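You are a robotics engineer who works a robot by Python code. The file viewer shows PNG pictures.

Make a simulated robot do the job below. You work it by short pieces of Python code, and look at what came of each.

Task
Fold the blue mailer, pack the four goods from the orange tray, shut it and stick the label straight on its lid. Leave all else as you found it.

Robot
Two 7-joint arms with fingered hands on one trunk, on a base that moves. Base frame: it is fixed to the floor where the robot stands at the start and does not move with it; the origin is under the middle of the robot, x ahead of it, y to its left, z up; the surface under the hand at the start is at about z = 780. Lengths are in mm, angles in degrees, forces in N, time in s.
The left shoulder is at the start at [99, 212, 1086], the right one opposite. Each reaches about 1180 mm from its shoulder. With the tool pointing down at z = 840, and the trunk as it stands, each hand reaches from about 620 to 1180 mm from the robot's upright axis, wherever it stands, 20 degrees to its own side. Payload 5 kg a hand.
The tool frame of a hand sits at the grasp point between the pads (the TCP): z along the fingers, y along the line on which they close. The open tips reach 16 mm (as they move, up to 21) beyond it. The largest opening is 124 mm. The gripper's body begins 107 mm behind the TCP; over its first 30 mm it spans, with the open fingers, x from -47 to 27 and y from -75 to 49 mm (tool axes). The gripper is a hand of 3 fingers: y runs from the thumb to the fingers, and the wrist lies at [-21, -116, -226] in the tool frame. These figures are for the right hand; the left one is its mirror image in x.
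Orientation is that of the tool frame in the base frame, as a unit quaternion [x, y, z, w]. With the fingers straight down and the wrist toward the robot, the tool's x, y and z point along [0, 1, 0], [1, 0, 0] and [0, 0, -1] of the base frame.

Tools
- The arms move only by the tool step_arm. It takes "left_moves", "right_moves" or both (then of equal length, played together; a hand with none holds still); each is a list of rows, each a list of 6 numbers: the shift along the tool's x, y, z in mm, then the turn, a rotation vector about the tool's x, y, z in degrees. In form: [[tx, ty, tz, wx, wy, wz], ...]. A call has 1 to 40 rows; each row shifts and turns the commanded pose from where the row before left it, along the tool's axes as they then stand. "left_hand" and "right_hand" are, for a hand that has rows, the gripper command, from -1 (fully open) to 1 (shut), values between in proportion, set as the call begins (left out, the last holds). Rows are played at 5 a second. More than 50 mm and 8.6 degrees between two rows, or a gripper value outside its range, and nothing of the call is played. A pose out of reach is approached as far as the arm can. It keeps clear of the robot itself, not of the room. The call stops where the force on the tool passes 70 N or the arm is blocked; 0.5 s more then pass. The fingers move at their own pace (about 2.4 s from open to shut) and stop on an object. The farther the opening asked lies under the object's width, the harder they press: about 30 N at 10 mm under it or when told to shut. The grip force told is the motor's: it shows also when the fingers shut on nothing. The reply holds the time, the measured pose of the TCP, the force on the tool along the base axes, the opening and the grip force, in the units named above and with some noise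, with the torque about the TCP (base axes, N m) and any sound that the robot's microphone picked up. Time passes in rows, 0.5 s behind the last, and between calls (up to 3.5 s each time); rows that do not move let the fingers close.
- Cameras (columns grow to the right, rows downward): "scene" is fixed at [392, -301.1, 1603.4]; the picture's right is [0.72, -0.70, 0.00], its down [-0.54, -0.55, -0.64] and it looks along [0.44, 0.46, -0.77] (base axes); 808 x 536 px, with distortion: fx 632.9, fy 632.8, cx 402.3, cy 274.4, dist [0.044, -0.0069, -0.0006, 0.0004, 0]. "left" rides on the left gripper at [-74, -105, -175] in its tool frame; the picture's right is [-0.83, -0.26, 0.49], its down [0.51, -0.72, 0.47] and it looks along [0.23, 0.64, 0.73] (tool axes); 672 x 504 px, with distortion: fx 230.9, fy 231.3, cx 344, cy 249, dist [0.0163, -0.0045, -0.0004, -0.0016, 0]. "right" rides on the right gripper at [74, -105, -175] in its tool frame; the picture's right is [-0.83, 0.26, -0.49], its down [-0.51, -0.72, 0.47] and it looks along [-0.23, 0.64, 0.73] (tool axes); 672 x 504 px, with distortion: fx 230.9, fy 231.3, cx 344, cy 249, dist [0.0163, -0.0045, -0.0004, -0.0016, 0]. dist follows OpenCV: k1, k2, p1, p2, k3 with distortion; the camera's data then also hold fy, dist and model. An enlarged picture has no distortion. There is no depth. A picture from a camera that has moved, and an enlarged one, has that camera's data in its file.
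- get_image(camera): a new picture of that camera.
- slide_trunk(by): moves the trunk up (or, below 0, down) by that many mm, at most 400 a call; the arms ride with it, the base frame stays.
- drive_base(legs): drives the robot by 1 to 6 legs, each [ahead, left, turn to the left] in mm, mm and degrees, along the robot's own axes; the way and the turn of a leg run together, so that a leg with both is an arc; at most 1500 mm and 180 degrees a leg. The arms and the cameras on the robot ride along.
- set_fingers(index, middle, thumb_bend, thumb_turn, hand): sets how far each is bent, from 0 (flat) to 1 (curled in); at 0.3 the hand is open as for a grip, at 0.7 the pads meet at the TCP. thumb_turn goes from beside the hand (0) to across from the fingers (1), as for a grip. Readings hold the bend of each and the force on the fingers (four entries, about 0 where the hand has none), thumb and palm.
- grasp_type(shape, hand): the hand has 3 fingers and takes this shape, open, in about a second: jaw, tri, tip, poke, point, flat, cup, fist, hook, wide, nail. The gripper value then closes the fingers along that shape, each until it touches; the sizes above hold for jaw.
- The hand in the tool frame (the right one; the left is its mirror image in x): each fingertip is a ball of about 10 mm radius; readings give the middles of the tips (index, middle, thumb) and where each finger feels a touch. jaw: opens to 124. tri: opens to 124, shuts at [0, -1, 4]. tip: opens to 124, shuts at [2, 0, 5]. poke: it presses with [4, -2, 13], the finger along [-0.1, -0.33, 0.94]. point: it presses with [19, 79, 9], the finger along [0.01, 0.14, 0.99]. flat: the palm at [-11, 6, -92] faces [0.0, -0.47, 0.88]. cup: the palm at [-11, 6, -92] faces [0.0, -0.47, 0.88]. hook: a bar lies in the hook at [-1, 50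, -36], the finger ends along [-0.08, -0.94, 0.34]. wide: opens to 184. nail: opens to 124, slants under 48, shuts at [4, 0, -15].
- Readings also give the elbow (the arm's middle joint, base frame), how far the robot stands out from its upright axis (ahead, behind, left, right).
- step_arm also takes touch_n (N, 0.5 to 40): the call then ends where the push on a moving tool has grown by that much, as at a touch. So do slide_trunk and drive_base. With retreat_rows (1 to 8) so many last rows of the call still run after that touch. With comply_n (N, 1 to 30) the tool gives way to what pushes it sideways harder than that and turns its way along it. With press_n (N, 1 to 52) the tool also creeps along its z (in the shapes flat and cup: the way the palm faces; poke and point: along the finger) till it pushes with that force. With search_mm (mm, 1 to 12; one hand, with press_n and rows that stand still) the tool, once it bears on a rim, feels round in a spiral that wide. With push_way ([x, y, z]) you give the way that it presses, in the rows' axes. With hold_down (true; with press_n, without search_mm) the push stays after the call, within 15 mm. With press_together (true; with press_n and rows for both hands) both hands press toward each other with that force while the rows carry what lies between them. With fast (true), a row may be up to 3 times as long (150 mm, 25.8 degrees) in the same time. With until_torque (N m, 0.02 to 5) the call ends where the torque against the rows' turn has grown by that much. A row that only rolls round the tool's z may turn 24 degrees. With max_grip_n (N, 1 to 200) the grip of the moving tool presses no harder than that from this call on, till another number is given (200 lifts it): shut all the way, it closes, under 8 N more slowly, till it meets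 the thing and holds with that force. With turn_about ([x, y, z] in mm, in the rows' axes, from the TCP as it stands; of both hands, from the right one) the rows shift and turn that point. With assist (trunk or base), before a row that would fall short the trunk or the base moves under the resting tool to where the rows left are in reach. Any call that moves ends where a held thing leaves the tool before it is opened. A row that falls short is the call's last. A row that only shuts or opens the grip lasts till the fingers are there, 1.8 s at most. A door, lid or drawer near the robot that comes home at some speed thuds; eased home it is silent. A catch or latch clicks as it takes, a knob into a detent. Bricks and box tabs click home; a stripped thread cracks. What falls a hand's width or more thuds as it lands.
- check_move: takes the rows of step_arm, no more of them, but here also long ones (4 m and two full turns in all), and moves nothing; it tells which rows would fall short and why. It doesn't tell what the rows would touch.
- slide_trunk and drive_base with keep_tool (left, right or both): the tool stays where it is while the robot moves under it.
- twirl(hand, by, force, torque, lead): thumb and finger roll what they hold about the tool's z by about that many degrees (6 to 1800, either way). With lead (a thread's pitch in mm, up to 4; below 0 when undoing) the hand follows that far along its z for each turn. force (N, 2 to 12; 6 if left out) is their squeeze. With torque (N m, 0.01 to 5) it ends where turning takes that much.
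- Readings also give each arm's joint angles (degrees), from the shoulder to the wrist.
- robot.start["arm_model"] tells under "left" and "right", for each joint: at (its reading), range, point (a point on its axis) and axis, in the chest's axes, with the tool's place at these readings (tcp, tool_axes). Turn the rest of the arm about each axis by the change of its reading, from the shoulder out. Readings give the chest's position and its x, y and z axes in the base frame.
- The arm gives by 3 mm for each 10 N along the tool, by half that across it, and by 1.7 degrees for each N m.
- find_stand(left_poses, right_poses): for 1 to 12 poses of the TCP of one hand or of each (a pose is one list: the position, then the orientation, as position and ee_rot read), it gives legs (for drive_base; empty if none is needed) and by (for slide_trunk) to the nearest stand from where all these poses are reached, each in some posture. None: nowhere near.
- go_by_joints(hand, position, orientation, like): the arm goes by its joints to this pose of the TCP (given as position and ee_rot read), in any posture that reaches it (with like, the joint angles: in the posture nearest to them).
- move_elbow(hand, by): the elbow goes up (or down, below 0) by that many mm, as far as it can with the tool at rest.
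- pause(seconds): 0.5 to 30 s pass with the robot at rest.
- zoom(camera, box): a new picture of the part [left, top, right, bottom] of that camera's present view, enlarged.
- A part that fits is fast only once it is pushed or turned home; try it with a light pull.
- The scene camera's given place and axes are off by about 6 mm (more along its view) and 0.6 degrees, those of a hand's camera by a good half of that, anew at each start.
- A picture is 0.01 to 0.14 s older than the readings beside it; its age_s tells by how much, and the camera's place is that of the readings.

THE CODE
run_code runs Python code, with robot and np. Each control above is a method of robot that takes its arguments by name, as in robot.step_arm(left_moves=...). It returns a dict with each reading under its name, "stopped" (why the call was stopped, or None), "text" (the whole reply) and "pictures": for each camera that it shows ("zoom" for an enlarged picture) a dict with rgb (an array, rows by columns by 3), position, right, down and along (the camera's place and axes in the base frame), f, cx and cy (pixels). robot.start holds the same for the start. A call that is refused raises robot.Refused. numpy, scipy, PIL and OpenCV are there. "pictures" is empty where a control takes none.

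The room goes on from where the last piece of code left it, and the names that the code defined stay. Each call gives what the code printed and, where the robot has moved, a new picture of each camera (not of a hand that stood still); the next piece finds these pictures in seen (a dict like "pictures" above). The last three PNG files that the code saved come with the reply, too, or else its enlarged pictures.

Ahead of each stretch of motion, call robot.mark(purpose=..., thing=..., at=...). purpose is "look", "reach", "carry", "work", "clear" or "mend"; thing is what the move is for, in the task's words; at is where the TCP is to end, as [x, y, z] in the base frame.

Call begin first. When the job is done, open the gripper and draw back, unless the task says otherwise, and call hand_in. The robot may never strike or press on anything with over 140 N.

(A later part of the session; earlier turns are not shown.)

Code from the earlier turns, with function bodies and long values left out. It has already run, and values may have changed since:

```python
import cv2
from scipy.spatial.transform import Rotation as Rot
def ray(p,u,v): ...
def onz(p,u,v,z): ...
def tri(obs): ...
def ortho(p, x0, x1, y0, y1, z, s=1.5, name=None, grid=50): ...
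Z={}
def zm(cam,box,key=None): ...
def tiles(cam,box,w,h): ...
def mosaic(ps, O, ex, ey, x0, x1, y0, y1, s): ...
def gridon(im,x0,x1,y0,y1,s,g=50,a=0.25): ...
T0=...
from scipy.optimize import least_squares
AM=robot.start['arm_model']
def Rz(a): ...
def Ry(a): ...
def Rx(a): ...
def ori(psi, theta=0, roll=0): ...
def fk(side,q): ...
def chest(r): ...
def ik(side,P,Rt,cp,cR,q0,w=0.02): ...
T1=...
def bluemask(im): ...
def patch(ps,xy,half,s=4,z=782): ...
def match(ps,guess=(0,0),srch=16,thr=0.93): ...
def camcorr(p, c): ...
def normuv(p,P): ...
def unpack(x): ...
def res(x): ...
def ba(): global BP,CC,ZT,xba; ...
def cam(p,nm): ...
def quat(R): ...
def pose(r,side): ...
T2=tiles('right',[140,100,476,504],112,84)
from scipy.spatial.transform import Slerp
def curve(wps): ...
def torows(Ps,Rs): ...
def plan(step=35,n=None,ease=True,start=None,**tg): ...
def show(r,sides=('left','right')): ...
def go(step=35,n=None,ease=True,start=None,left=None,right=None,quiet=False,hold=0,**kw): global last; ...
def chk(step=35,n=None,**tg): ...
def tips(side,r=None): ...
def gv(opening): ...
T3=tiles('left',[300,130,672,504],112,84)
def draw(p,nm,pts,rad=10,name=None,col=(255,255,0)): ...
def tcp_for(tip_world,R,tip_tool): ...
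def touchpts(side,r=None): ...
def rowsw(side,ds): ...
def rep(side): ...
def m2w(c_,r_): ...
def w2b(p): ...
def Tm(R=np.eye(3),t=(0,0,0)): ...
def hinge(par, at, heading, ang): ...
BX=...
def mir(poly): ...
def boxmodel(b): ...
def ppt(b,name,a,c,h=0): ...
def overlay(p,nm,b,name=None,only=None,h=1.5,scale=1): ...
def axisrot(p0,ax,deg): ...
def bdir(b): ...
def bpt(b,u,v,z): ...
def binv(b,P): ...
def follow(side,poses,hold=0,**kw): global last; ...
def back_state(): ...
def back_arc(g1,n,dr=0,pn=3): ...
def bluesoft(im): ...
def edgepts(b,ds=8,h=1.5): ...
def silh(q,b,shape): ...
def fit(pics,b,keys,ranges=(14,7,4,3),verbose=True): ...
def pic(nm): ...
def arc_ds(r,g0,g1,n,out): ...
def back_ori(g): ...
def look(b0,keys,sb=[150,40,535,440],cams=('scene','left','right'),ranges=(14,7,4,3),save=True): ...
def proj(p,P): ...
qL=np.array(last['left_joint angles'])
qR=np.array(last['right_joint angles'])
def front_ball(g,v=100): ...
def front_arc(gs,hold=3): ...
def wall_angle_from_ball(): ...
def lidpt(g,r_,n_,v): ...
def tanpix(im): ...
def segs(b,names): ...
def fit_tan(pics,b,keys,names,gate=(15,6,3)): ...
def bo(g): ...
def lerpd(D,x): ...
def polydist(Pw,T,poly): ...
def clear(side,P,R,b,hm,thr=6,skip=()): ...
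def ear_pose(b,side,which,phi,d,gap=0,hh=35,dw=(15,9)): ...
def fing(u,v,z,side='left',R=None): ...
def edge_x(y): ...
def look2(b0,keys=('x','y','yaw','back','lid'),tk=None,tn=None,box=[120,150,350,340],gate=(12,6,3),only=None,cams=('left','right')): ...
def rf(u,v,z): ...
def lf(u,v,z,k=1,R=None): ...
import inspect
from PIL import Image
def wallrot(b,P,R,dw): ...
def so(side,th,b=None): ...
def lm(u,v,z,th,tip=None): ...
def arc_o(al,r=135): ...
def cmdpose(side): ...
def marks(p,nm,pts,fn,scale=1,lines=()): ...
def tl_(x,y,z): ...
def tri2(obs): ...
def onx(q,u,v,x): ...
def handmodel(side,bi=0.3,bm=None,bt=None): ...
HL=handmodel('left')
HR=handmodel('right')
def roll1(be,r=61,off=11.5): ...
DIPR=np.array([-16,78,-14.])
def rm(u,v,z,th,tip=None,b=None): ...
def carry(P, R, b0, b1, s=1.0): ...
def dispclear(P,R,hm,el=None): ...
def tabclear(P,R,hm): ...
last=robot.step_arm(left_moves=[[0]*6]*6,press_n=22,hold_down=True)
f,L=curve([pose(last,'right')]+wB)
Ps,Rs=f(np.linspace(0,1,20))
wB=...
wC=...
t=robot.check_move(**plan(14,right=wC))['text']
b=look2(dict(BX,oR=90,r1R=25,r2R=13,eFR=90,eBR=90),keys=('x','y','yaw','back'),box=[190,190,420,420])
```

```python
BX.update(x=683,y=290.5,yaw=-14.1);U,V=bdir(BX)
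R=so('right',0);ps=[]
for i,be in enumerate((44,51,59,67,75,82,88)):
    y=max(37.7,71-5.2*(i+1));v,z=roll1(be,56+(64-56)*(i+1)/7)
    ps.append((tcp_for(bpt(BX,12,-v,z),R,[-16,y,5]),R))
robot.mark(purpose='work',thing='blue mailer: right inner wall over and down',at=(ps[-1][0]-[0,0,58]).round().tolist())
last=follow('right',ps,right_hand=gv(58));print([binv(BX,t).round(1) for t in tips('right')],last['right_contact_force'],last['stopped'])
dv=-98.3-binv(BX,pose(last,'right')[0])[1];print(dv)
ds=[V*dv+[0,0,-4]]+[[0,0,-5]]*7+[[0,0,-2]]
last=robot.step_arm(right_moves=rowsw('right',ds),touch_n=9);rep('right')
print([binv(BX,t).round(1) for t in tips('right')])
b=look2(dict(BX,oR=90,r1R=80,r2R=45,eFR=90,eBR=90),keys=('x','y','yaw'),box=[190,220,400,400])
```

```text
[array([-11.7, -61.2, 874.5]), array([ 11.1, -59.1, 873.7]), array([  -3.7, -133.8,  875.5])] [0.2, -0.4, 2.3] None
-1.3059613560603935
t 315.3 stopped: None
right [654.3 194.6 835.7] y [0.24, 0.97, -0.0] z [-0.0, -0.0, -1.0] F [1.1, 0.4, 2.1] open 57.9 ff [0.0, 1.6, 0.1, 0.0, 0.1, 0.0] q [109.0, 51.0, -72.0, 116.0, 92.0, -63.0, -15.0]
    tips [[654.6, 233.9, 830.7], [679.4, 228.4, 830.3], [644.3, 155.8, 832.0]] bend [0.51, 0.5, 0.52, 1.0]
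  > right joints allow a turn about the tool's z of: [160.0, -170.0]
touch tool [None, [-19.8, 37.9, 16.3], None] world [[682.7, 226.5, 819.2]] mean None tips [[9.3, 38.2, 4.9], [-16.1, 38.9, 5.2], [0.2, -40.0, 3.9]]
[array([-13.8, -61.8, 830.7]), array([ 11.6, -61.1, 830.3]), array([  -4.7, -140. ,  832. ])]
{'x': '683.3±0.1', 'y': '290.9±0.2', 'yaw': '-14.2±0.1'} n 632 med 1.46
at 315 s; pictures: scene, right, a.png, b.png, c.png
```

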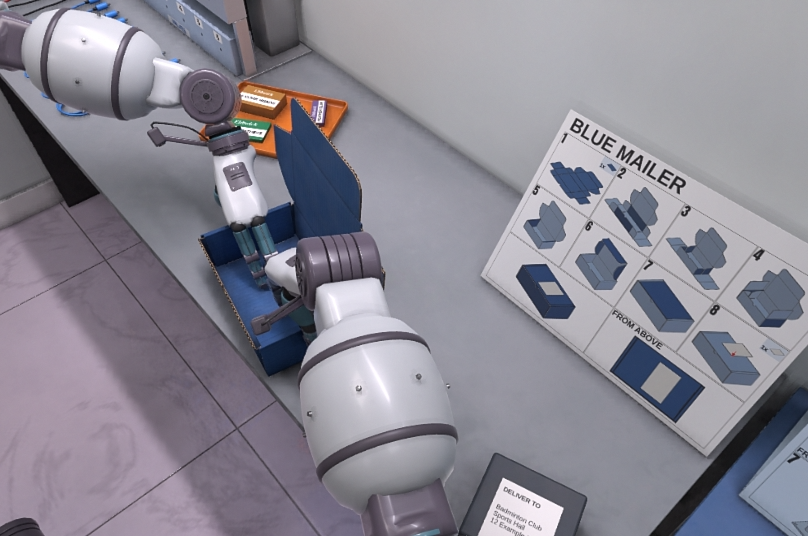

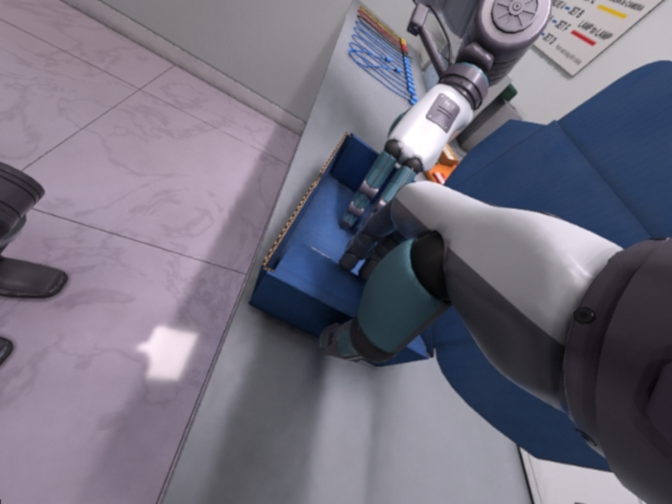

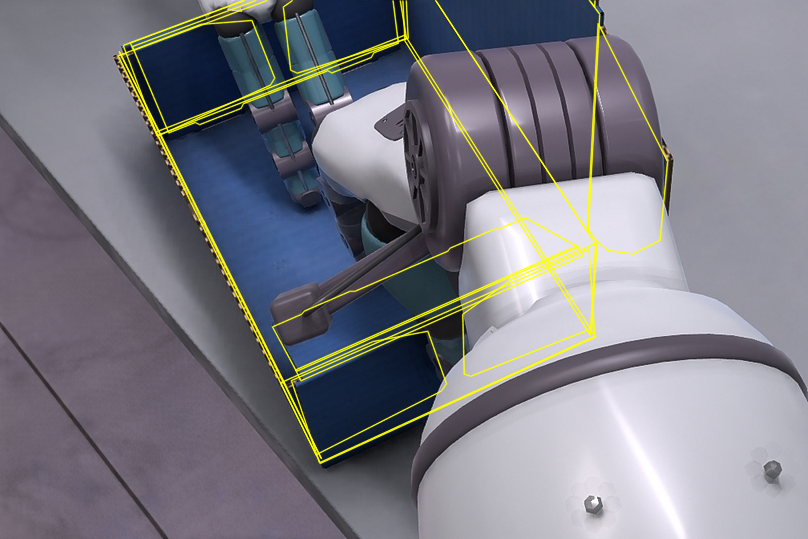

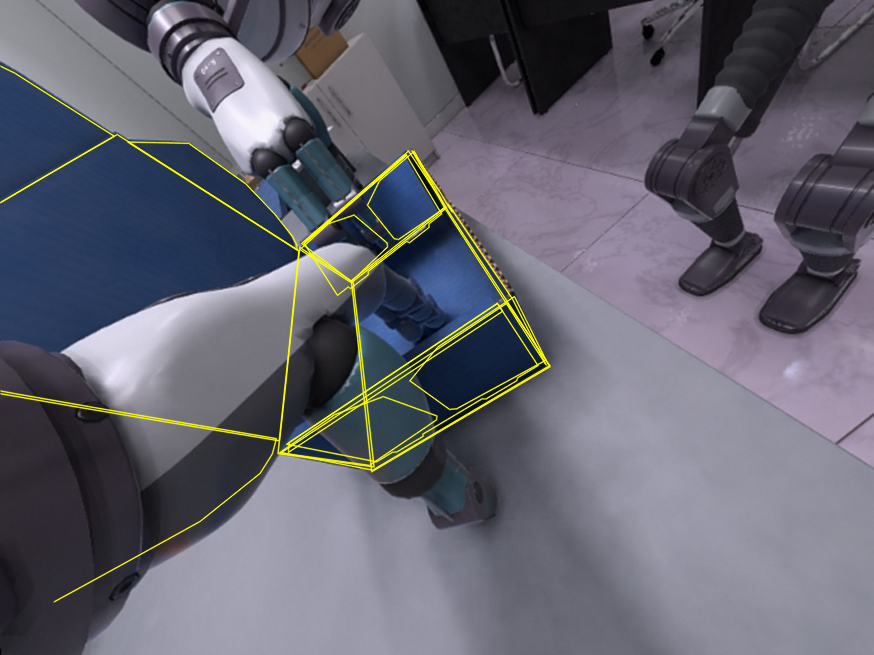

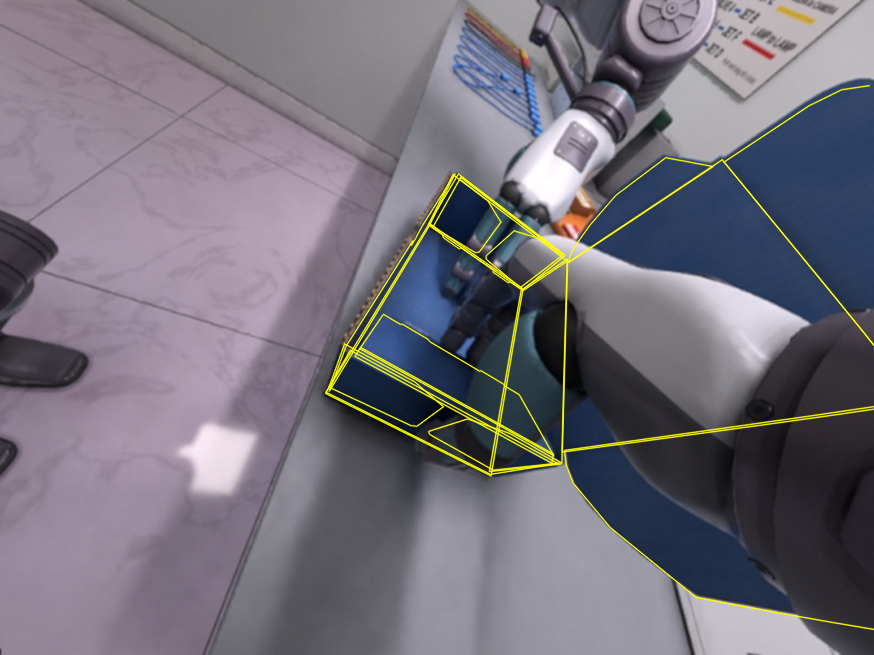

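```python
ds=[-V*1.5+[0,0,-2.2]]*8+[-V*1.3]*7+[[0,0,0]]*4
last=robot.step_arm(right_moves=rowsw('right',ds),right_hand=1,max_grip_n=30);rep('right')
print([binv(BX,t).round(1) for t in tips('right')])
if last['right_opening']<12.5:
    robot.mark(purpose='work',thing='blue mailer: press the right tabs into their slots',at=(pose(last,'right')[0]-[0,0,10]).round().tolist())
    last=robot.step_arm(right_moves=[[0]*6]*10,press_n=42);rep('right')
    print([binv(BX,t).round(1) for t in tips('right')])
Image.fromarray(zm('left',[230,120,400,250])['rgb']).save('a.png')
```

```text
t 321.9 stopped: None
right [651.4 172.4 817.1] y [0.25, 0.97, -0.01] z [-0.0, -0.01, -1.0] F [-1.6, -4.7, -0.5] open 17.5 ff [7.7, 0.0, 0.0, 0.0, 10.6, 0.0] q [107.0, 54.0, -72.0, 116.0, 92.0, -62.0, -18.0]
    tips [[646.3, 185.6, 814.3], [670.1, 183.3, 814.0], [648.3, 161.1, 815.6]] bend [0.7, 0.68, 0.65, 1.0]
  > right joints allow a turn about the tool's z of: [160.0, -170.0]
touch tool [[7.6, 5.8, 3.1], None, [1.3, -4.4, 0.8]] world [[645.4, 179.9, 814.0], [649.1, 168.5, 816.3]] mean [0.36, 3.43, 0.04] tips [[8.2, 11.6, 2.8], [-15.4, 15.2, 3.0], [0.2, -11.7, 1.6]]
[array([ -10.1, -110.6,  814.3]), array([  13.6, -107.1,  814. ]), array([  -2.1, -133.9,  815.6])]
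at 322 s; pictures: scene, right, a.png
```

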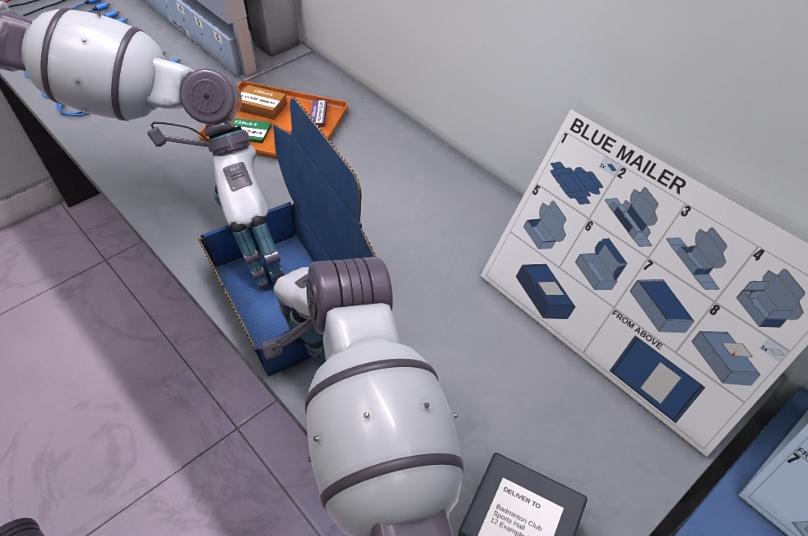

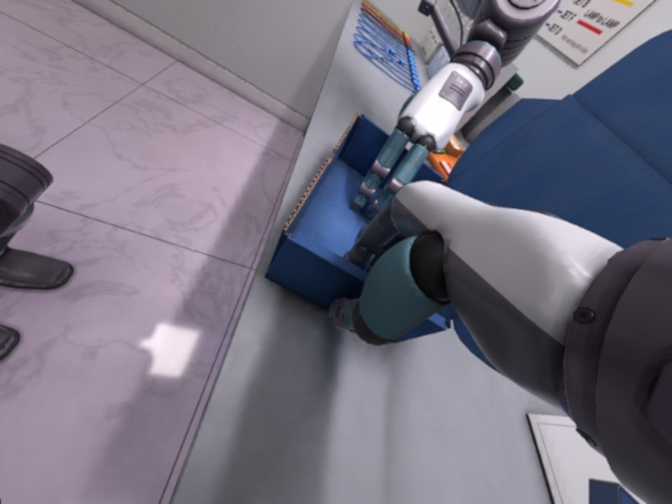

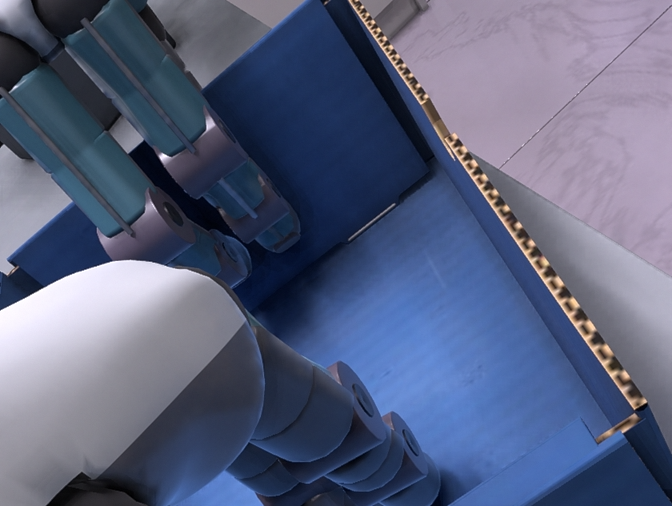

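```python
robot.mark(purpose='work',thing='blue mailer: press the right tabs into their slots',at=(pose(last,'right')[0]-[0,0,10]).round().tolist())
last=robot.step_arm(right_moves=[[0]*6]*4,right_hand=1);show(last,('right',))
if last['right_opening']<13:
    last=robot.step_arm(right_moves=[[0]*6]*10,press_n=42);rep('right')
print([binv(BX,t).round(1) for t in tips('right')])
Image.fromarray(zm('left',[230,120,400,250])['rgb']).save('a.png')
```

```text
t 323.1 stopped: None
right [651.7 172.5 817.3] y [0.25, 0.97, -0.01] z [-0.0, -0.01, -1.0] F [-2.8, -3.1, 0.0] open 10.1 ff [14.9, 5.4, 0.1, 0.0, 23.4, 0.1] q [107.0, 54.0, -72.0, 116.0, 92.0, -62.0, -18.0]
    tips [[648.2, 185.4, 813.6], [669.1, 181.1, 813.8], [648.5, 160.6, 815.4]] bend [0.7, 0.7, 0.67, 1.0]
  > right joints allow a turn about the tool's z of: [160.0, -170.0]
t 325.6 stopped: None
right [651.1 173.9 804.6] y [0.25, 0.97, 0.0] z [0.01, 0.0, -1.0] F [-3.9, -5.9, 35.4] open 11.1 ff [20.1, 7.2, 0.1, 0.1, 35.0, 0.0] q [106.0, 54.0, -72.0, 116.0, 91.0, -61.0, -18.0]
    tips [[646.8, 184.7, 800.7], [668.6, 181.2, 803.4], [647.9, 162.0, 802.6]] bend [0.7, 0.7, 0.66, 1.0]
  > right joints allow a turn about the tool's z of: [160.0, -170.0]
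  > heard: click, click
touch tool [[5.4, 3.6, 3.9], [-14.9, 3.9, 2.0], [0.3, -5.3, 1.6]] world [[646.8, 178.7, 800.7], [666.5, 174.0, 802.7], [649.5, 168.8, 803.0]] mean [-3.61, -5.41, 29.25] tips [[6.9, 9.4, 3.9], [-15.1, 11.4, 1.4], [0.2, -12.3, 2.0]]
[array([  -9.4, -111.4,  800.7]), array([  12.6, -109.5,  803.4]), array([  -2.8, -133.2,  802.6])]
at 326 s; pictures: scene, right, left, a.png
```

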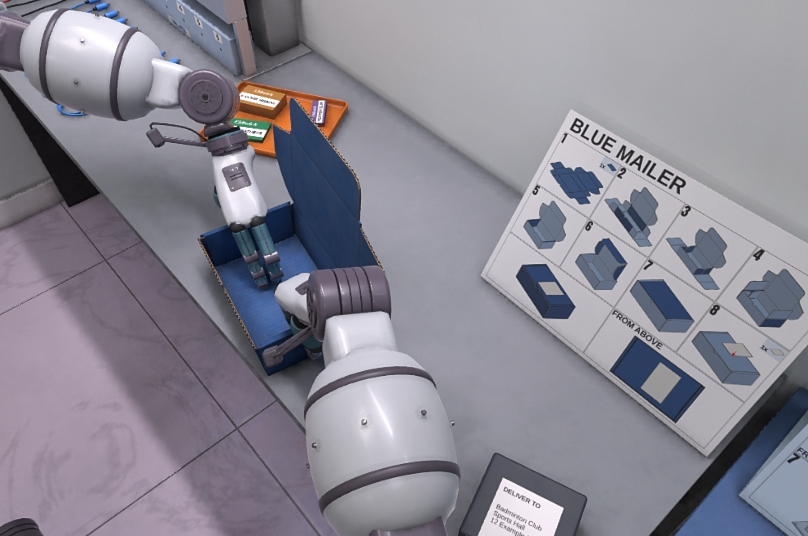

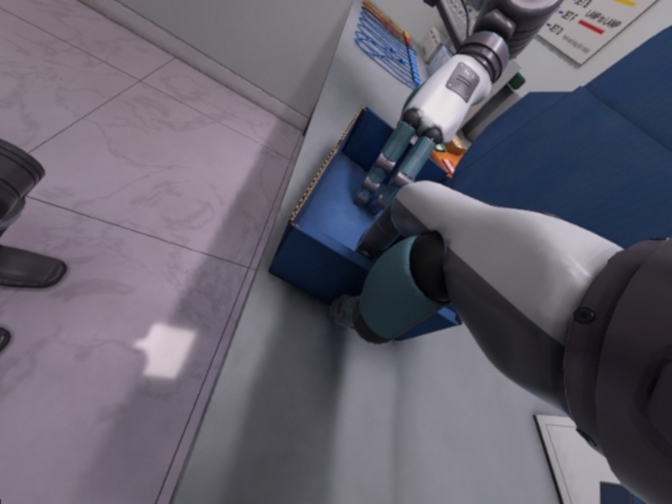

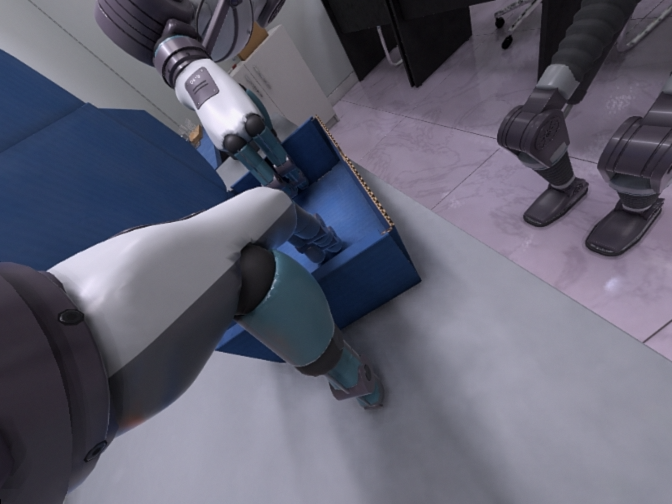

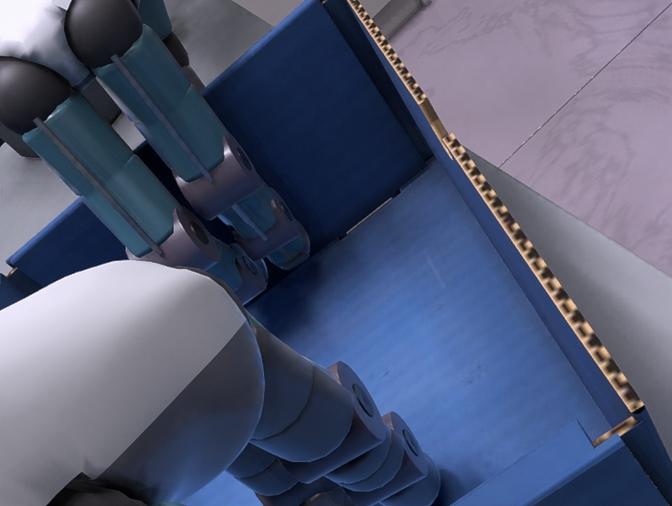

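```python
BX.update(oR=90,r1R=90,r2R=90,eFR=90,eBR=90)
pG=zm('scene',[195,65,355,171]);Image.fromarray(pG['rgb']).save('a.png')
print(type(Z), Z.keys() if isinstance(Z,dict) else len(Z))
print({k:(type(v),len(v)) for k,v in T0.items()})
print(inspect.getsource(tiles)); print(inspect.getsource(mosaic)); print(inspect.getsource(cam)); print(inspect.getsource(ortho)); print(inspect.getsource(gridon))
```

```text
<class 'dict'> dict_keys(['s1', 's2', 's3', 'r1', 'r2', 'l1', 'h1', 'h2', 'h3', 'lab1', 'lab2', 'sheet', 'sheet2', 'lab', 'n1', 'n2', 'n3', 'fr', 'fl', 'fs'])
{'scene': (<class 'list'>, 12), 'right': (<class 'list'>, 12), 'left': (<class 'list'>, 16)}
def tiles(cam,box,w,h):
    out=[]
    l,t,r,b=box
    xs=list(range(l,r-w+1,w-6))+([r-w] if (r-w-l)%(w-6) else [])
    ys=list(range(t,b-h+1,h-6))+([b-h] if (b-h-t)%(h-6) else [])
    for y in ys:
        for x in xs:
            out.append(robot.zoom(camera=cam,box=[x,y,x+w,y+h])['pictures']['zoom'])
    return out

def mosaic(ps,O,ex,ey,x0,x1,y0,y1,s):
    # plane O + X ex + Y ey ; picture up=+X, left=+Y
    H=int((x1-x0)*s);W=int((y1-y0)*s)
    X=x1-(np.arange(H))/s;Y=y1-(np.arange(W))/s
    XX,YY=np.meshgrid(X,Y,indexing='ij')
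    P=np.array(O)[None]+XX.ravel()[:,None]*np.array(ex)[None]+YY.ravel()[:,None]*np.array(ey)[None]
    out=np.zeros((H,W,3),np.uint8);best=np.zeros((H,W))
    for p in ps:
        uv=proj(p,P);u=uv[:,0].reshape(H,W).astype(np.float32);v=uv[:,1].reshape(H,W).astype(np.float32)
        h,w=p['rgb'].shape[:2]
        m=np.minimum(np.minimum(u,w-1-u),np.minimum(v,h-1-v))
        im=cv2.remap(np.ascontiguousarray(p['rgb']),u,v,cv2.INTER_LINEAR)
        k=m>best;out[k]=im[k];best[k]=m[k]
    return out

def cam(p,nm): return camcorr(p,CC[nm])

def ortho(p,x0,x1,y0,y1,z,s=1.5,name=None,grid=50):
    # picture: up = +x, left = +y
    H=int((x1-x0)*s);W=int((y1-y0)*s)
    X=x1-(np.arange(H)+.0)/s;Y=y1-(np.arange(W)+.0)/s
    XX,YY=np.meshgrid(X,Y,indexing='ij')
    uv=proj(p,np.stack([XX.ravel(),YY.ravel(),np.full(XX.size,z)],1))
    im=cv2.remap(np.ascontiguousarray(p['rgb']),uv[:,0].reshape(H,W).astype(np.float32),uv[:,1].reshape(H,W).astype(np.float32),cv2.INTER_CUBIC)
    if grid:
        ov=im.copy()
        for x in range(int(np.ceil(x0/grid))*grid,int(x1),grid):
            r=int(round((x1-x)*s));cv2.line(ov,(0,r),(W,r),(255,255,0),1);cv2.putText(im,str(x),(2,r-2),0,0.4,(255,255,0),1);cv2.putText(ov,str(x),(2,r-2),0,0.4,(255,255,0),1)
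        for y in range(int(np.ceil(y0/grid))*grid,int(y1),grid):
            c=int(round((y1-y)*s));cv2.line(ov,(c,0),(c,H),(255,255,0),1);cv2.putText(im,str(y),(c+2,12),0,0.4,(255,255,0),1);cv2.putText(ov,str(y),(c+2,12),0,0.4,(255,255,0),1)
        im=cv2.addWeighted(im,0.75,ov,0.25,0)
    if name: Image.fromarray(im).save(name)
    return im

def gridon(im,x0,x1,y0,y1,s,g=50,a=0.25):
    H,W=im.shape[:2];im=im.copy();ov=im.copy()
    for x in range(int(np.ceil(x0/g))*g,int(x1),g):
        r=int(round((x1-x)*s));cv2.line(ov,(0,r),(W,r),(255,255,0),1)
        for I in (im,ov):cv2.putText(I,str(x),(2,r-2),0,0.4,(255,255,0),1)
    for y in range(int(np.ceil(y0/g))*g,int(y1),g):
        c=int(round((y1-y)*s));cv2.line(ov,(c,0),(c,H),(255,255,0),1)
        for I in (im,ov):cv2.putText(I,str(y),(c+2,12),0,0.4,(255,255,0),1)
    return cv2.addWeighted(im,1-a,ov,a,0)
at 328 s; pictures: a.png
```

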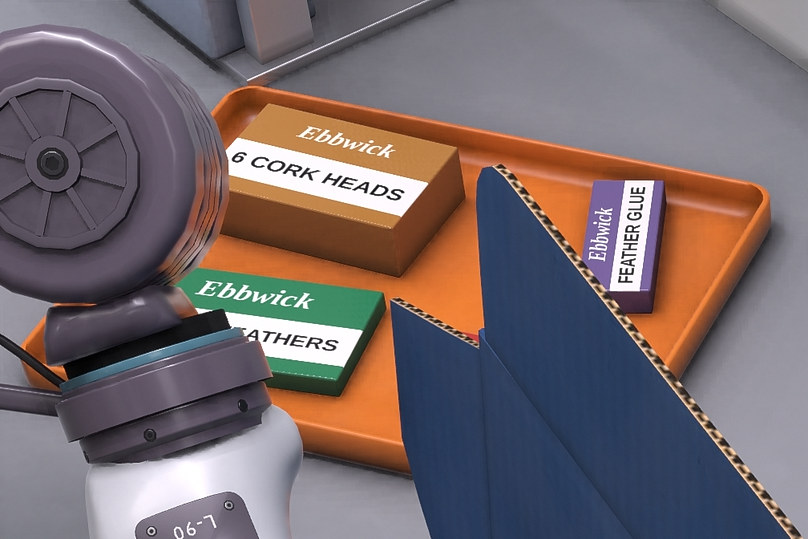

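```python
def virt(ps,nm,ref):
    # resample stored zoom tiles into the view of ref
    H,W=ref['rgb'].shape[:2];uu,vv=np.meshgrid(np.arange(W),np.arange(H))
    d=((uu-ref['cx'])/ref['f'])[...,None]*np.array(ref['right'])+((vv-ref['cy'])/ref['f'])[...,None]*np.array(ref['down'])+np.array(ref['along'])
    P=np.array(ref['position'])+d.reshape(-1,3)*1000;out=np.zeros((H,W,3),np.uint8);best=np.zeros((H,W))
    for p in ps:
        uv=proj(p,P);u=uv[:,0].reshape(H,W).astype(np.float32);v=uv[:,1].reshape(H,W).astype(np.float32);h,w=p['rgb'].shape[:2]
        m=np.minimum(np.minimum(u,w-1-u),np.minimum(v,h-1-v));im=cv2.remap(np.ascontiguousarray(p['rgb']),u,v,cv2.INTER_CUBIC);k=m>best;out[k]=im[k];best[k]=m[k]
    return dict(ref,rgb=out)
pG0=virt(T0['scene'],'scene',pG);Image.fromarray(pG0['rgb']).save('a.png')
for k in ('s1','s2','s3','l1'):
    p=Z[k];print(k,p['f'],np.round(p['position']),proj(p,np.array([[960,680,790.]])).round())
for k,T in (('T0',T0),('T1',T1),('T2',T2),('T3',T3)):
    for p in (T.get('left',[]) if isinstance(T,dict) else T):
        if not isinstance(p,dict): continue
        uv=proj(p,np.array([[960,680,790.]]))[0]
        if 0<uv[0]<p['rgb'].shape[1] and 0<uv[1]<p['rgb'].shape[0]: print(k,np.round(p['position']),uv.round())
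```

```text
s1 3792.1 [ 392. -301. 1603.] [[ -233. -1214.]]
s2 3791.0 [ 392. -301. 1603.] [[-652. -974.]]
s3 3791.0 [ 392. -301. 1603.] [[ 483. -316.]]
l1 901.0 [ 474.  485. 1172.] [[-159.  206.]]
T0 [ 474.  485. 1172.] [167. 282.]
T1 [ 474.  760. 1173.] [355. 168.]
at 328 s; pictures: a.png
```

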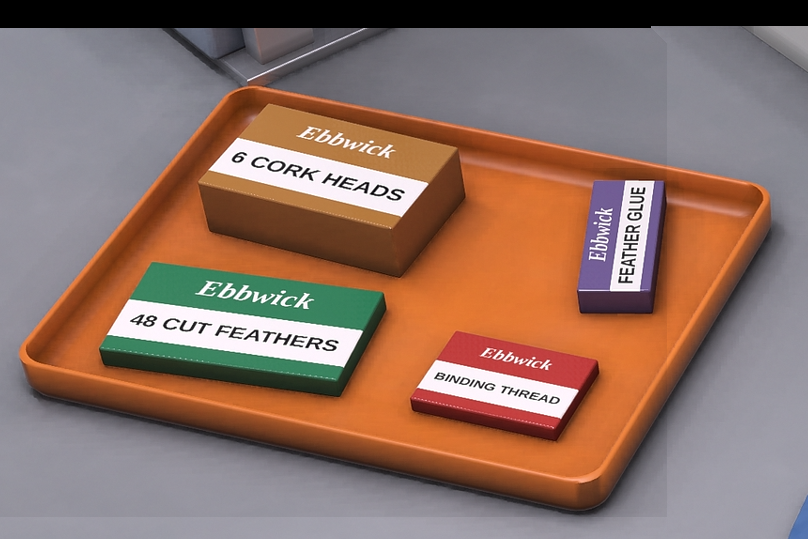

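```python
def lookat(p0,X,f,W=900,H=600):
    a=np.array(X,float)-p0['position'];a/=np.linalg.norm(a);r=np.cross(a,[0,0,1.]);r/=np.linalg.norm(r);d=np.cross(a,r)
    return dict(position=np.array(p0['position']),right=r,down=d,along=a,f=f,cx=W/2,cy=H/2,rgb=np.zeros((H,W,3),np.uint8))
TL=[cam(p,'left') for p in T1['left']]
vL=virt(TL,'left',lookat(TL[0],(965,680,790),1500));Image.fromarray(vL['rgb']).save('b.png')
TL0=[cam(p,'left') for p in T0['left']]
vL0=virt(TL0,'left',lookat(TL0[0],(965,680,790),1500));Image.fromarray(vL0['rgb']).save('c.png')
```

```text
at 328 s; pictures: b.png, c.png
```

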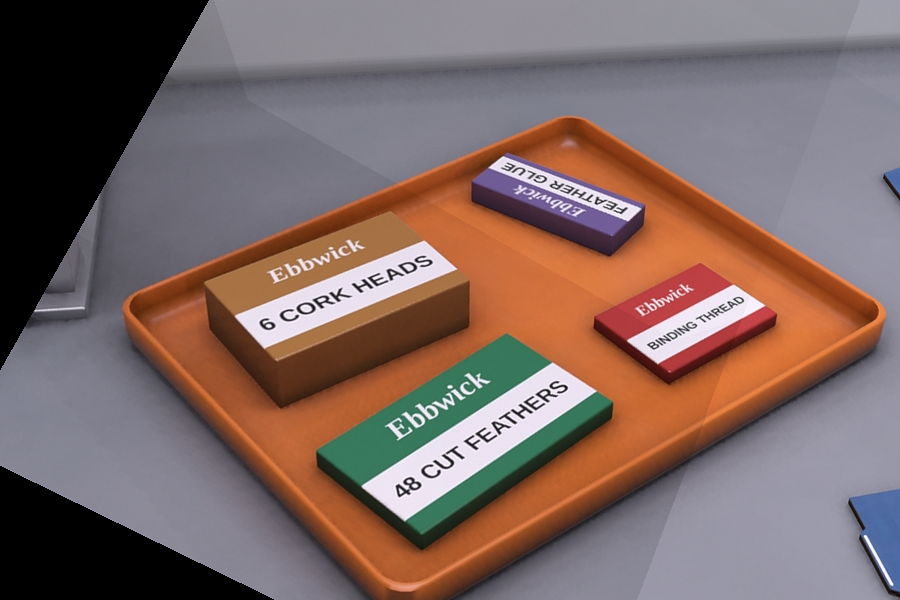

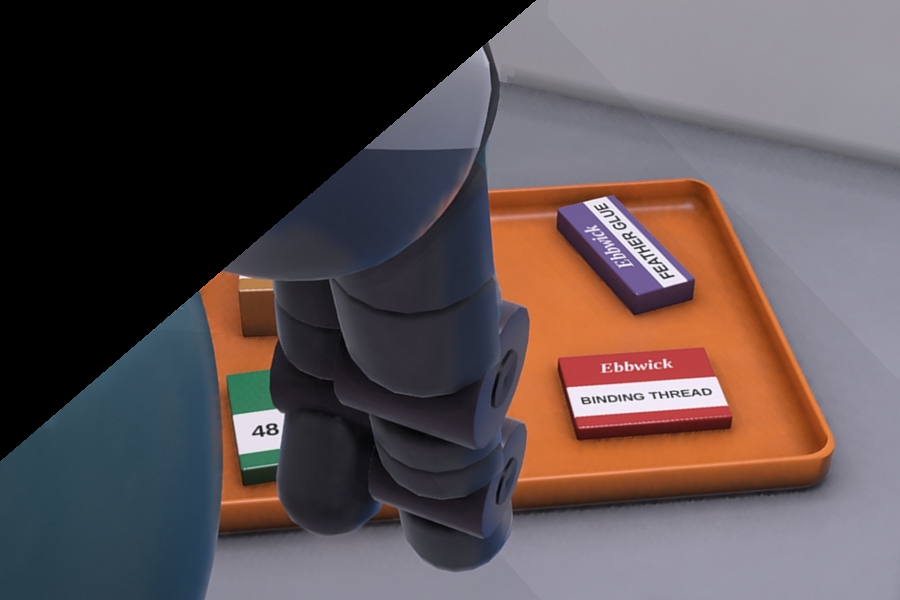

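```python
qG=cam(pG0,'scene')
OBS={'cork':([(267,104),(459,149),(394,230),(198,182),None,(465,197),(399,277),(209,233)],[(204,282),(392,212),(470,280),(277,360),(209,331),None,(468,327),(280,406)]),
'feathers':([(150,262),(385,293),(338,381),(98,348),None,None,(340,397),(102,363)],[(317,452),(507,333),(613,403),(420,535),None,None,(612,417),(421,549)]),
'thread':([(457,331),(599,359),(556,428),(411,398),None,None,(556,440),(412,410)],[(594,317),(700,263),(777,313),(671,372),None,None,None,(670,383)]),
'glue':([(578,291),(593,181),(665,181),(654,293),(579,312),None,None,(653,313)],[(613,238),(471,180),(506,153),(646,206),(611,256),(472,199),None,None])}
def cub(g):
    x,y,a,L,W,H,z0=g;c=np.array([[-L/2,W/2],[L/2,W/2],[L/2,-W/2],[-L/2,-W/2]]);xy=c@Rz(a)[:2,:2].T+[x,y]
    return np.r_[np.c_[xy,np.full(4,z0+H)],np.c_[xy,np.full(4,z0)]]
GD={}
for k,(o1,o2) in OBS.items():
    T_=[tri([(qG,*o1[i]),(vL,*o2[i])])[0] for i in range(4)];c=np.mean(T_,0);d=T_[1]-T_[0]
    def f(g):
        C=cub(g);return np.concatenate([(proj(q,C[i:i+1])[0]-o[i])/s for q,o,s in ((qG,o1,2.2),(vL,o2,2.3)) for i in range(8) if o[i]])
    s=least_squares(f,[c[0],c[1],np.degrees(np.arctan2(d[1],d[0])),np.linalg.norm(d),40,15,783]);GD[k]=s.x;print(k,s.x.round(1),np.abs(s.fun).max().round(1))
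TRAY=[tri([(qG,*a),(vL,*c)])[0] for a,c in (((245,86),(122,305)),((768,190),(570,116)),((595,487),(887,313)),((18,355),(400,592)))];print(np.round(TRAY))
```

```text
cork [959.4 726.8 -64.3  89.5  58.6  24.1 785.1] 1.4
feathers [884.1 685.9 -55.4 100.1  56.8   7.6 785.3] 0.9
thread [939.2 585.7 -60.9  61.3  44.5   5.6 785.3] 0.5
glue [1027.9  620.8   46.1   75.    30.1   10.   785.6] 1.1
[[ 976.  815.  796.]
 [1091.  601.  797.]
 [ 922.  507.  795.]
 [ 803.  722.  799.]]
at 328 s; pictures: none, as the robot has not moved
```

```python
pK=zm('scene',[130,0,330,133]);Image.fromarray(pK['rgb']).save('a.png')
vK=virt(TL,'left',lookat(TL[0],(1000,880,880),900));Image.fromarray(vK['rgb']).save('b.png')
pR=zm('right',[330,0,560,180]);Image.fromarray(pR['rgb']).save('c.png')
cp,cR=chest(last)
for k,dpsi in (('cork',0),('cork',90),('feathers',0),('feathers',90),('thread',0),('thread',90),('glue',-90),('glue',0)):
    g=GD[k];q=np.array(last['left_joint angles']);P0,R0_=pose(last,'left');Pt=np.array([g[0],g[1],800]);Rt=ori(g[2]+dpsi,0)
    sl=Slerp([0,1],Rot.from_matrix([R0_,Rt]))
    for s in np.linspace(0.1,1,10): q,e,el=ik('left',P0+(Pt-P0)*s+[0,0,100*np.sin(np.pi*s)],sl(s).as_matrix(),cp,cR,q)
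    print(k,round(g[2]+dpsi),q.round(),round(e,1),el.round())
```

```text
cork -64 [-56. 143.  83.  29. 132. -75. -79.] 0.1 [ 498.  743. 1064.]
cork 26 [-40. 133.  57.  73.  72. -50.  64.] 0.0 [ 437.  813. 1151.]
feathers -55 [-45. 127.  67.  67. 132. -53. -57.] 0.0 [ 406.  847. 1116.]
feathers 35 [-35. 129.  54.  90.  63. -61.  85.] 0.0 [ 408.  836. 1171.]
thread -61 [-50. 138.  74.  59. 130. -56. -58.] 0.0 [ 472.  779. 1097.]
thread 29 [-43. 138.  65.  83.  63. -63.  81.] 0.0 [ 468.  779. 1143.]
glue -44 [-58. 147.  89.  38. 117. -58. -48.] 2.5 [ 514.  715. 1056.]
glue 46 [-58. 147.  90.  59.  52. -76.  78.] 5.0 [ 514.  715. 1055.]
at 331 s; pictures: a.png, b.png, c.png
```

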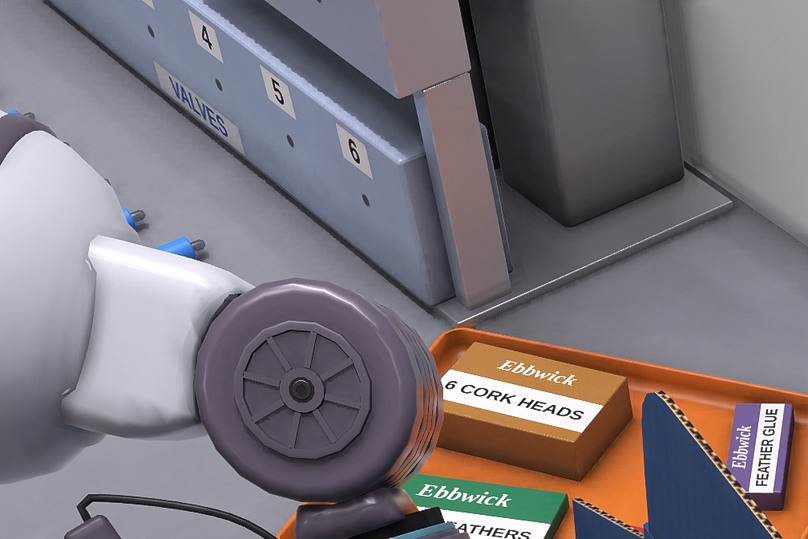

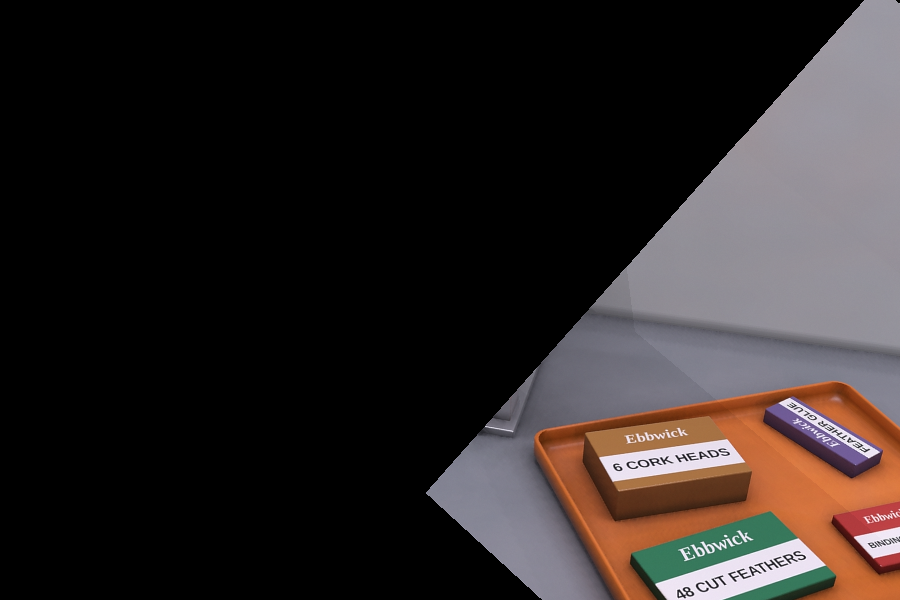

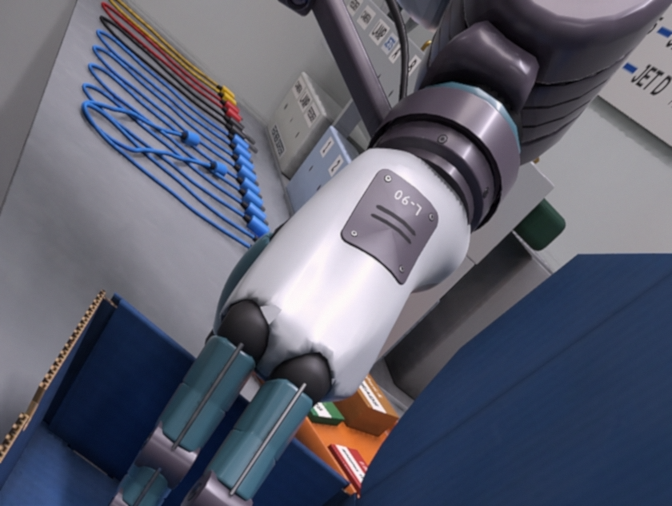

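```python
qK=cam(pK,'scene')
print('plate corner',onz(qK,458,325,786).round(),'post foot',onz(qK,470,305,786).round(),'valve box foot',onz(qK,432,303,786).round(),onz(qK,100,45,786).round())
print('initial q',np.round(qL),np.round(qR))
rng=np.random.default_rng(0);rg=np.array(AM['left']['range'])
for k,dpsi in (('cork',90),('feathers',0),('thread',90),('glue',-90),('glue',0)):
    g=GD[k];sols=[]
    for i in range(14):
        q,e,el=ik('left',[g[0],g[1],797],ori(g[2]+dpsi,0),cp,cR,rng.uniform(rg[:,0],rg[:,1]))
        if e<0.5 and not any(np.abs(q-s[0]).max()<20 for s in sols): sols.append((q,el))
    print(k,round(g[2]+dpsi));[print('    ',s[0].round(),s[1].round()) for s in sols]
print(robot.find_stand(left_poses=[[GD[k][0],GD[k][1],797]+list(quat(ori(GD[k][2]+d,0))) for k,d in (('cork',90),('feathers',0),('thread',90),('glue',-90))])['text'])
```

```text
plate corner [986. 831. 786.] post foot [1002.  842.  786.] valve box foot [988. 858. 786.] [ 998. 1231.  786.]
initial q [  97.   39.  -40.  121.   49. -103.   66.] [101.  50. -70. 124.  60. -65.  28.]
cork 26
     [ 123.   50.  -92.   73. -121.   62. -123.] [ 426.  830. 1063.]
     [135. -16. 114.  73. -81. -41. -40.] [ 559.  381. 1145.]
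     [ -39.  134.   55.   73. -107.   49. -116.] [ 439.  809. 1157.]
     [109.  49. -69.  73.  49. -69.  51.] [422. 823. 998.]
feathers -55
     [136.  -6. 116.  67. 105.  87.  63.] [ 569.  463. 1149.]
     [102.  51. -55.  67.  96. -72. -47.] [398. 837. 970.]
     [-46. 127.  67.  67. 133. -53. -57.] [ 406.  847. 1115.]
     [117.  55. -83.  67. -67.  62. 130.] [ 397.  853. 1042.]
     [-36. 131.  49.  67. -32.  48. 115.] [ 417.  830. 1162.]
thread 29
     [-43. 138.  65.  83.  62. -63.  81.] [ 468.  779. 1141.]
     [114.  44. -78.  83.  46. -78.  70.] [ 457.  790. 1013.]
     [ 126.   44.  -97.   83. -125.   71. -104.] [ 462.  792. 1077.]
     [  82.   -2.   11.   83.  159.   92. -167.] [465. 472. 779.]
     [ -41.  139.   62.   83. -116.   62.  -98.] [ 469.  776. 1150.]
glue -44
     [126.  -2. 104.  36. 115.  76.  95.] [ 574.  505. 1077.]
     [112.  29. -56.  36.  87. -69. -47.] [517. 694. 999.]
     [118.  32. -77.  36. -75.  62. 133.] [ 517.  706. 1033.]
glue 46
     [117.  31. -79.  57.  44. -79.  74.] [ 516.  704. 1021.]
     [ 95.   8.  -5.  57. -16. -88.  41.] [518. 545. 866.]
legs: [[150.0, 75.0, 0.0]]
by: 0.0
at 333 s; pictures: scene, left
```

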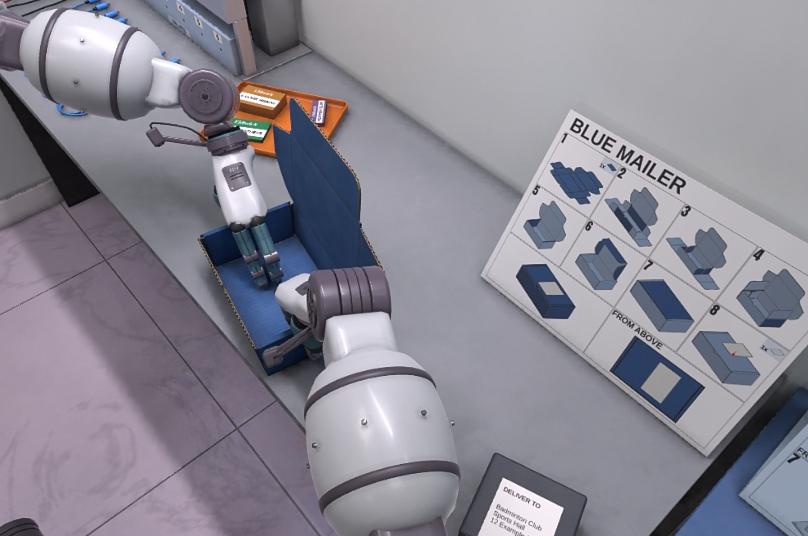

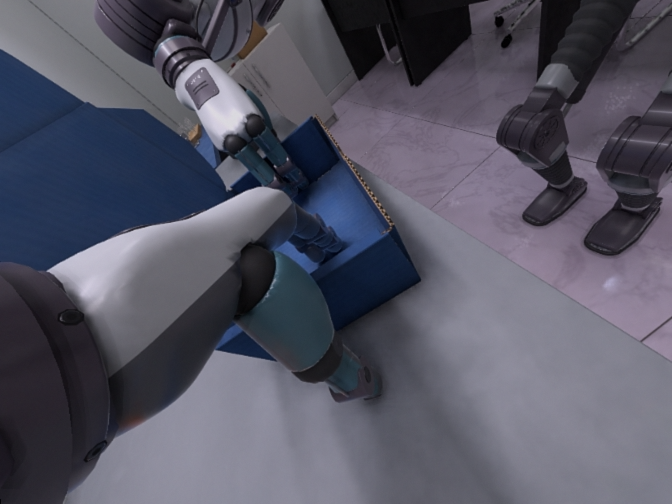

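```python
def chkp(side,wps,start=None):
    P0,R0_=start or pose(last,side);Ps=[P0];Rs=[R0_]
    for P,R in wps:
        n=int(np.ceil(max(np.linalg.norm(P-Ps[-1])/120,np.degrees(Rot.from_matrix(Rs[-1].T@R).magnitude())/25,1)));a=Ps[-1];sl=Slerp([0,1],Rot.from_matrix([Rs[-1],R]))
        for t in np.linspace(0,1,n+1)[1:]: Ps.append(a+(P-a)*t);Rs.append(sl(t).as_matrix())
    t=robot.check_move(**{side+'_moves':torows(Ps,Rs)})['text'];return '%d rows: '%(len(Ps)-1)+' | '.join(l for l in t.split('\n') if 'fingertips' not in l)
P0,R0_=pose(last,'left')
for k,dpsi,roll in (('cork',90,0),('feathers',0,0),('feathers',90,0),('thread',90,0),('glue',-90,0),('glue',-90,-5),('glue',-90,5),('glue',0,0)):
    g=GD[k];Rt=ori(g[2]+dpsi,0,roll)
    print(k,round(g[2]+dpsi),roll,Rt[:,2].round(2),chkp('left',[(P0+[0,0,100],R0_),(np.array([760,560,900.]),ori(-70,0)),(np.array([g[0],g[1],860]),Rt),(np.array([g[0],g[1],799]),Rt)]))
```

```text
cork 26 0 [ 0.  0. -1.] 8 rows: every row is in reach
feathers -55 0 [ 0.  0. -1.] 6 rows: every row is in reach
feathers 35 0 [ 0.  0. -1.] 9 rows: every row is in reach
thread 29 0 [ 0.  0. -1.] 8 rows: every row is in reach
glue -44 0 [ 0.  0. -1.] 7 rows: left hand would fall short: row 6, 7 (row 6: joint 2 at its end (1 is at the shoulder); short by 4.0 mm and 0.0 degrees; another posture of the arm reaches the last pose; with assist the robot looks for a place from which the rows are in reach)
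glue -44 -5 [-0.1 -0.1 -1. ] 7 rows: left hand would fall short: row 6, 7 (row 6: joint 2 at its end (1 is at the shoulder); short by 19.0 mm and 2.0 degrees; another posture of the arm reaches the last pose; with assist the robot looks for a place from which the rows are in reach)
glue -44 5 [ 0.1  0.1 -1. ] 7 rows: every row is in reach
glue 46 0 [ 0.  0. -1.] 9 rows: left hand would fall short: row 8, 9 (row 8: joint 2 at its end (1 is at the shoulder); short by 8.0 mm and 3.0 degrees; another posture of the arm reaches the last pose; with assist the robot looks for a place from which the rows are in reach)
at 335 s; pictures: scene
```

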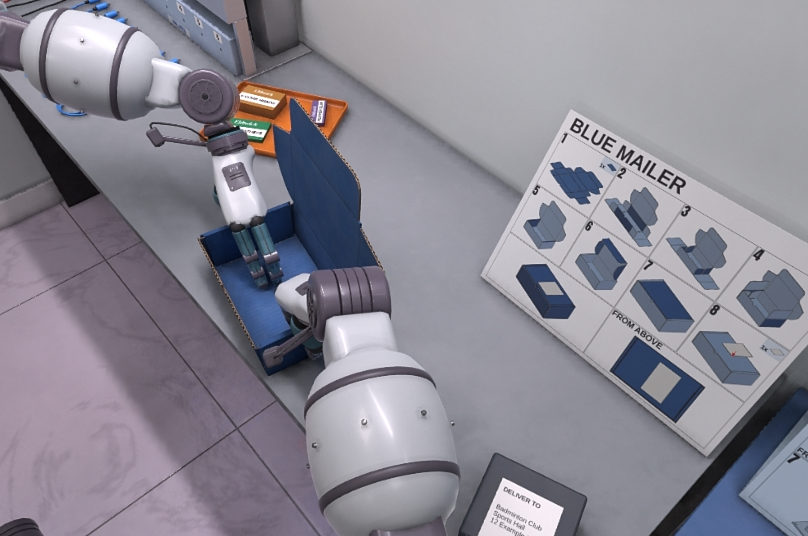

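```python
b=look2(dict(BX),keys=('x','y','yaw','back'),tk=('front',),box=[190,220,400,400]);BX.update(x=b['x'],y=b['y'],yaw=b['yaw'],back=b['back'],front=b['front'])
g=GD['feathers'];Rt=ori(g[2]+90,0)
for X,Y,yw in ((715,265,0),(710,280,-4),(705,285,-8),(700,270,4)):
    B3=dict(BX,x=X,y=Y,yaw=yw);Rp=so('left',0,B3)
    print((X,Y,yw),chkp('left',[(P0+[0,0,100],R0_),(np.array([760,560,900.]),ori(-30,0)),(np.array([g[0],g[1],800]),Rt),(np.array([740,520,900.]),ori(-40,0)),(bpt(B3,0,-32,890),Rp),(bpt(B3,0,-32,798),Rp),(bpt(B3,0,38,805),Rp)]))
    q,e,el=ik('left',bpt(B3,0,-32,798),Rp,cp,cR,np.array(last['left_joint angles']));print('   ',q.round(),round(e,1))
    gt=GD['thread'];print('    thread pick',clear('left',np.array([gt[0],gt[1],800]),ori(gt[2]+90,0),B3,HL,thr=90,skip=('base',)))
    print('    place',clear('left',bpt(B3,0,-32,798),Rp,B3,handmodel('left',0.47),thr=20),clear('left',bpt(B3,0,38,806),Rp,B3,handmodel('left',0.47),thr=20))
```

```text
{'x': '683.8±0.2', 'y': '290.4±0.2', 'yaw': '-13.8±0.1', 'back': '85.3±0.1'} n 642 med 1.29
tan {'front': 84.6} [357, 384, 415] 0.73
(715, 265, 0) 16 rows: every row is in reach
    [-49. 146.  76.  98. 115. -46. -37.] 0.0
    thread pick {'dL': ('wrist1', 55.2), 'table': ('middletip', 5.1)}
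    place {'base': ('middletip', 0.0), 'eBR': ('middle1', 5.7), 'eFR': ('middle1', 18.3), 'lid': ('wrist1', 13.0), 'tuck': ('wrist1', 11.9), 'dL': ('wrist1', 19.2), 'oR': ('middle1', 8.9), 'rimR': ('middle2', 10.6), 'iR': ('middle1', 2.7), 'table': ('middletip', 3.0)} {'base': ('middletip', 8.0), 'eBL': ('thumb1', 11.0), 'eFL': ('thumb1', 11.2), 'oL': ('thumb1', 9.4), 'rimL': ('thumb1', 4.7), 'iL': ('thumb1', 3.2), 'table': ('middletip', 11.0)}
(710, 280, -4) 16 rows: every row is in reach
    [-48. 145.  75.  98. 118. -48. -43.] 0.0
    thread pick {'lid': ('camtip', 88.4), 'dL': ('wrist1', 46.9), 'table': ('middletip', 5.1)}
    place {'base': ('middletip', 0.0), 'eBR': ('middle1', 5.7), 'eFR': ('middle1', 18.3), 'lid': ('wrist1', 13.0), 'tuck': ('wrist1', 11.9), 'dL': ('wrist1', 19.2), 'oR': ('middle1', 8.9), 'rimR': ('middle2', 10.6), 'iR': ('middle1', 2.7), 'table': ('middletip', 3.0)} {'base': ('middletip', 8.0), 'eBL': ('thumb1', 11.0), 'eFL': ('thumb1', 11.2), 'oL': ('thumb1', 9.4), 'rimL': ('thumb1', 4.7), 'iL': ('thumb1', 3.2), 'table': ('middletip', 11.0)}
(705, 285, -8) 16 rows: every row is in reach
    [-49. 145.  75.  98. 120. -50. -48.] 0.0
    thread pick {'lid': ('camtip', 88.9), 'dL': ('camtip', 43.8), 'table': ('middletip', 5.1)}
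    place {'base': ('middletip', 0.0), 'eBR': ('middle1', 5.7), 'eFR': ('middle1', 18.3), 'lid': ('wrist1', 13.0), 'tuck': ('wrist1', 11.9), 'dL': ('wrist1', 19.2), 'oR': ('middle1', 8.9), 'rimR': ('middle2', 10.6), 'iR': ('middle1', 2.7), 'table': ('middletip', 3.0)} {'base': ('middletip', 8.0), 'eBL': ('thumb1', 11.0), 'eFL': ('thumb1', 11.2), 'oL': ('thumb1', 9.4), 'rimL': ('thumb1', 4.7), 'iL': ('thumb1', 3.2), 'table': ('middletip', 11.0)}
(700, 270, 4) 16 rows: every row is in reach
    [-47. 145.  74. 102. 111. -43. -30.] 0.0
    thread pick {'dL': ('wrist1', 54.1), 'table': ('middletip', 5.1)}
    place {'base': ('middletip', 0.0), 'eBR': ('middle1', 5.7), 'eFR': ('middle1', 18.3), 'lid': ('wrist1', 13.0), 'tuck': ('wrist1', 11.9), 'dL': ('wrist1', 19.2), 'oR': ('middle1', 8.9), 'rimR': ('middle2', 10.6), 'iR': ('middle1', 2.7), 'table': ('middletip', 3.0)} {'base': ('middletip', 8.0), 'eBL': ('thumb1', 11.0), 'eFL': ('thumb1', 11.2), 'oL': ('thumb1', 9.4), 'rimL': ('thumb1', 4.7), 'iL': ('thumb1', 3.2), 'table': ('middletip', 11.0)}
at 340 s; pictures: scene, a.png, b.png, c.png
```

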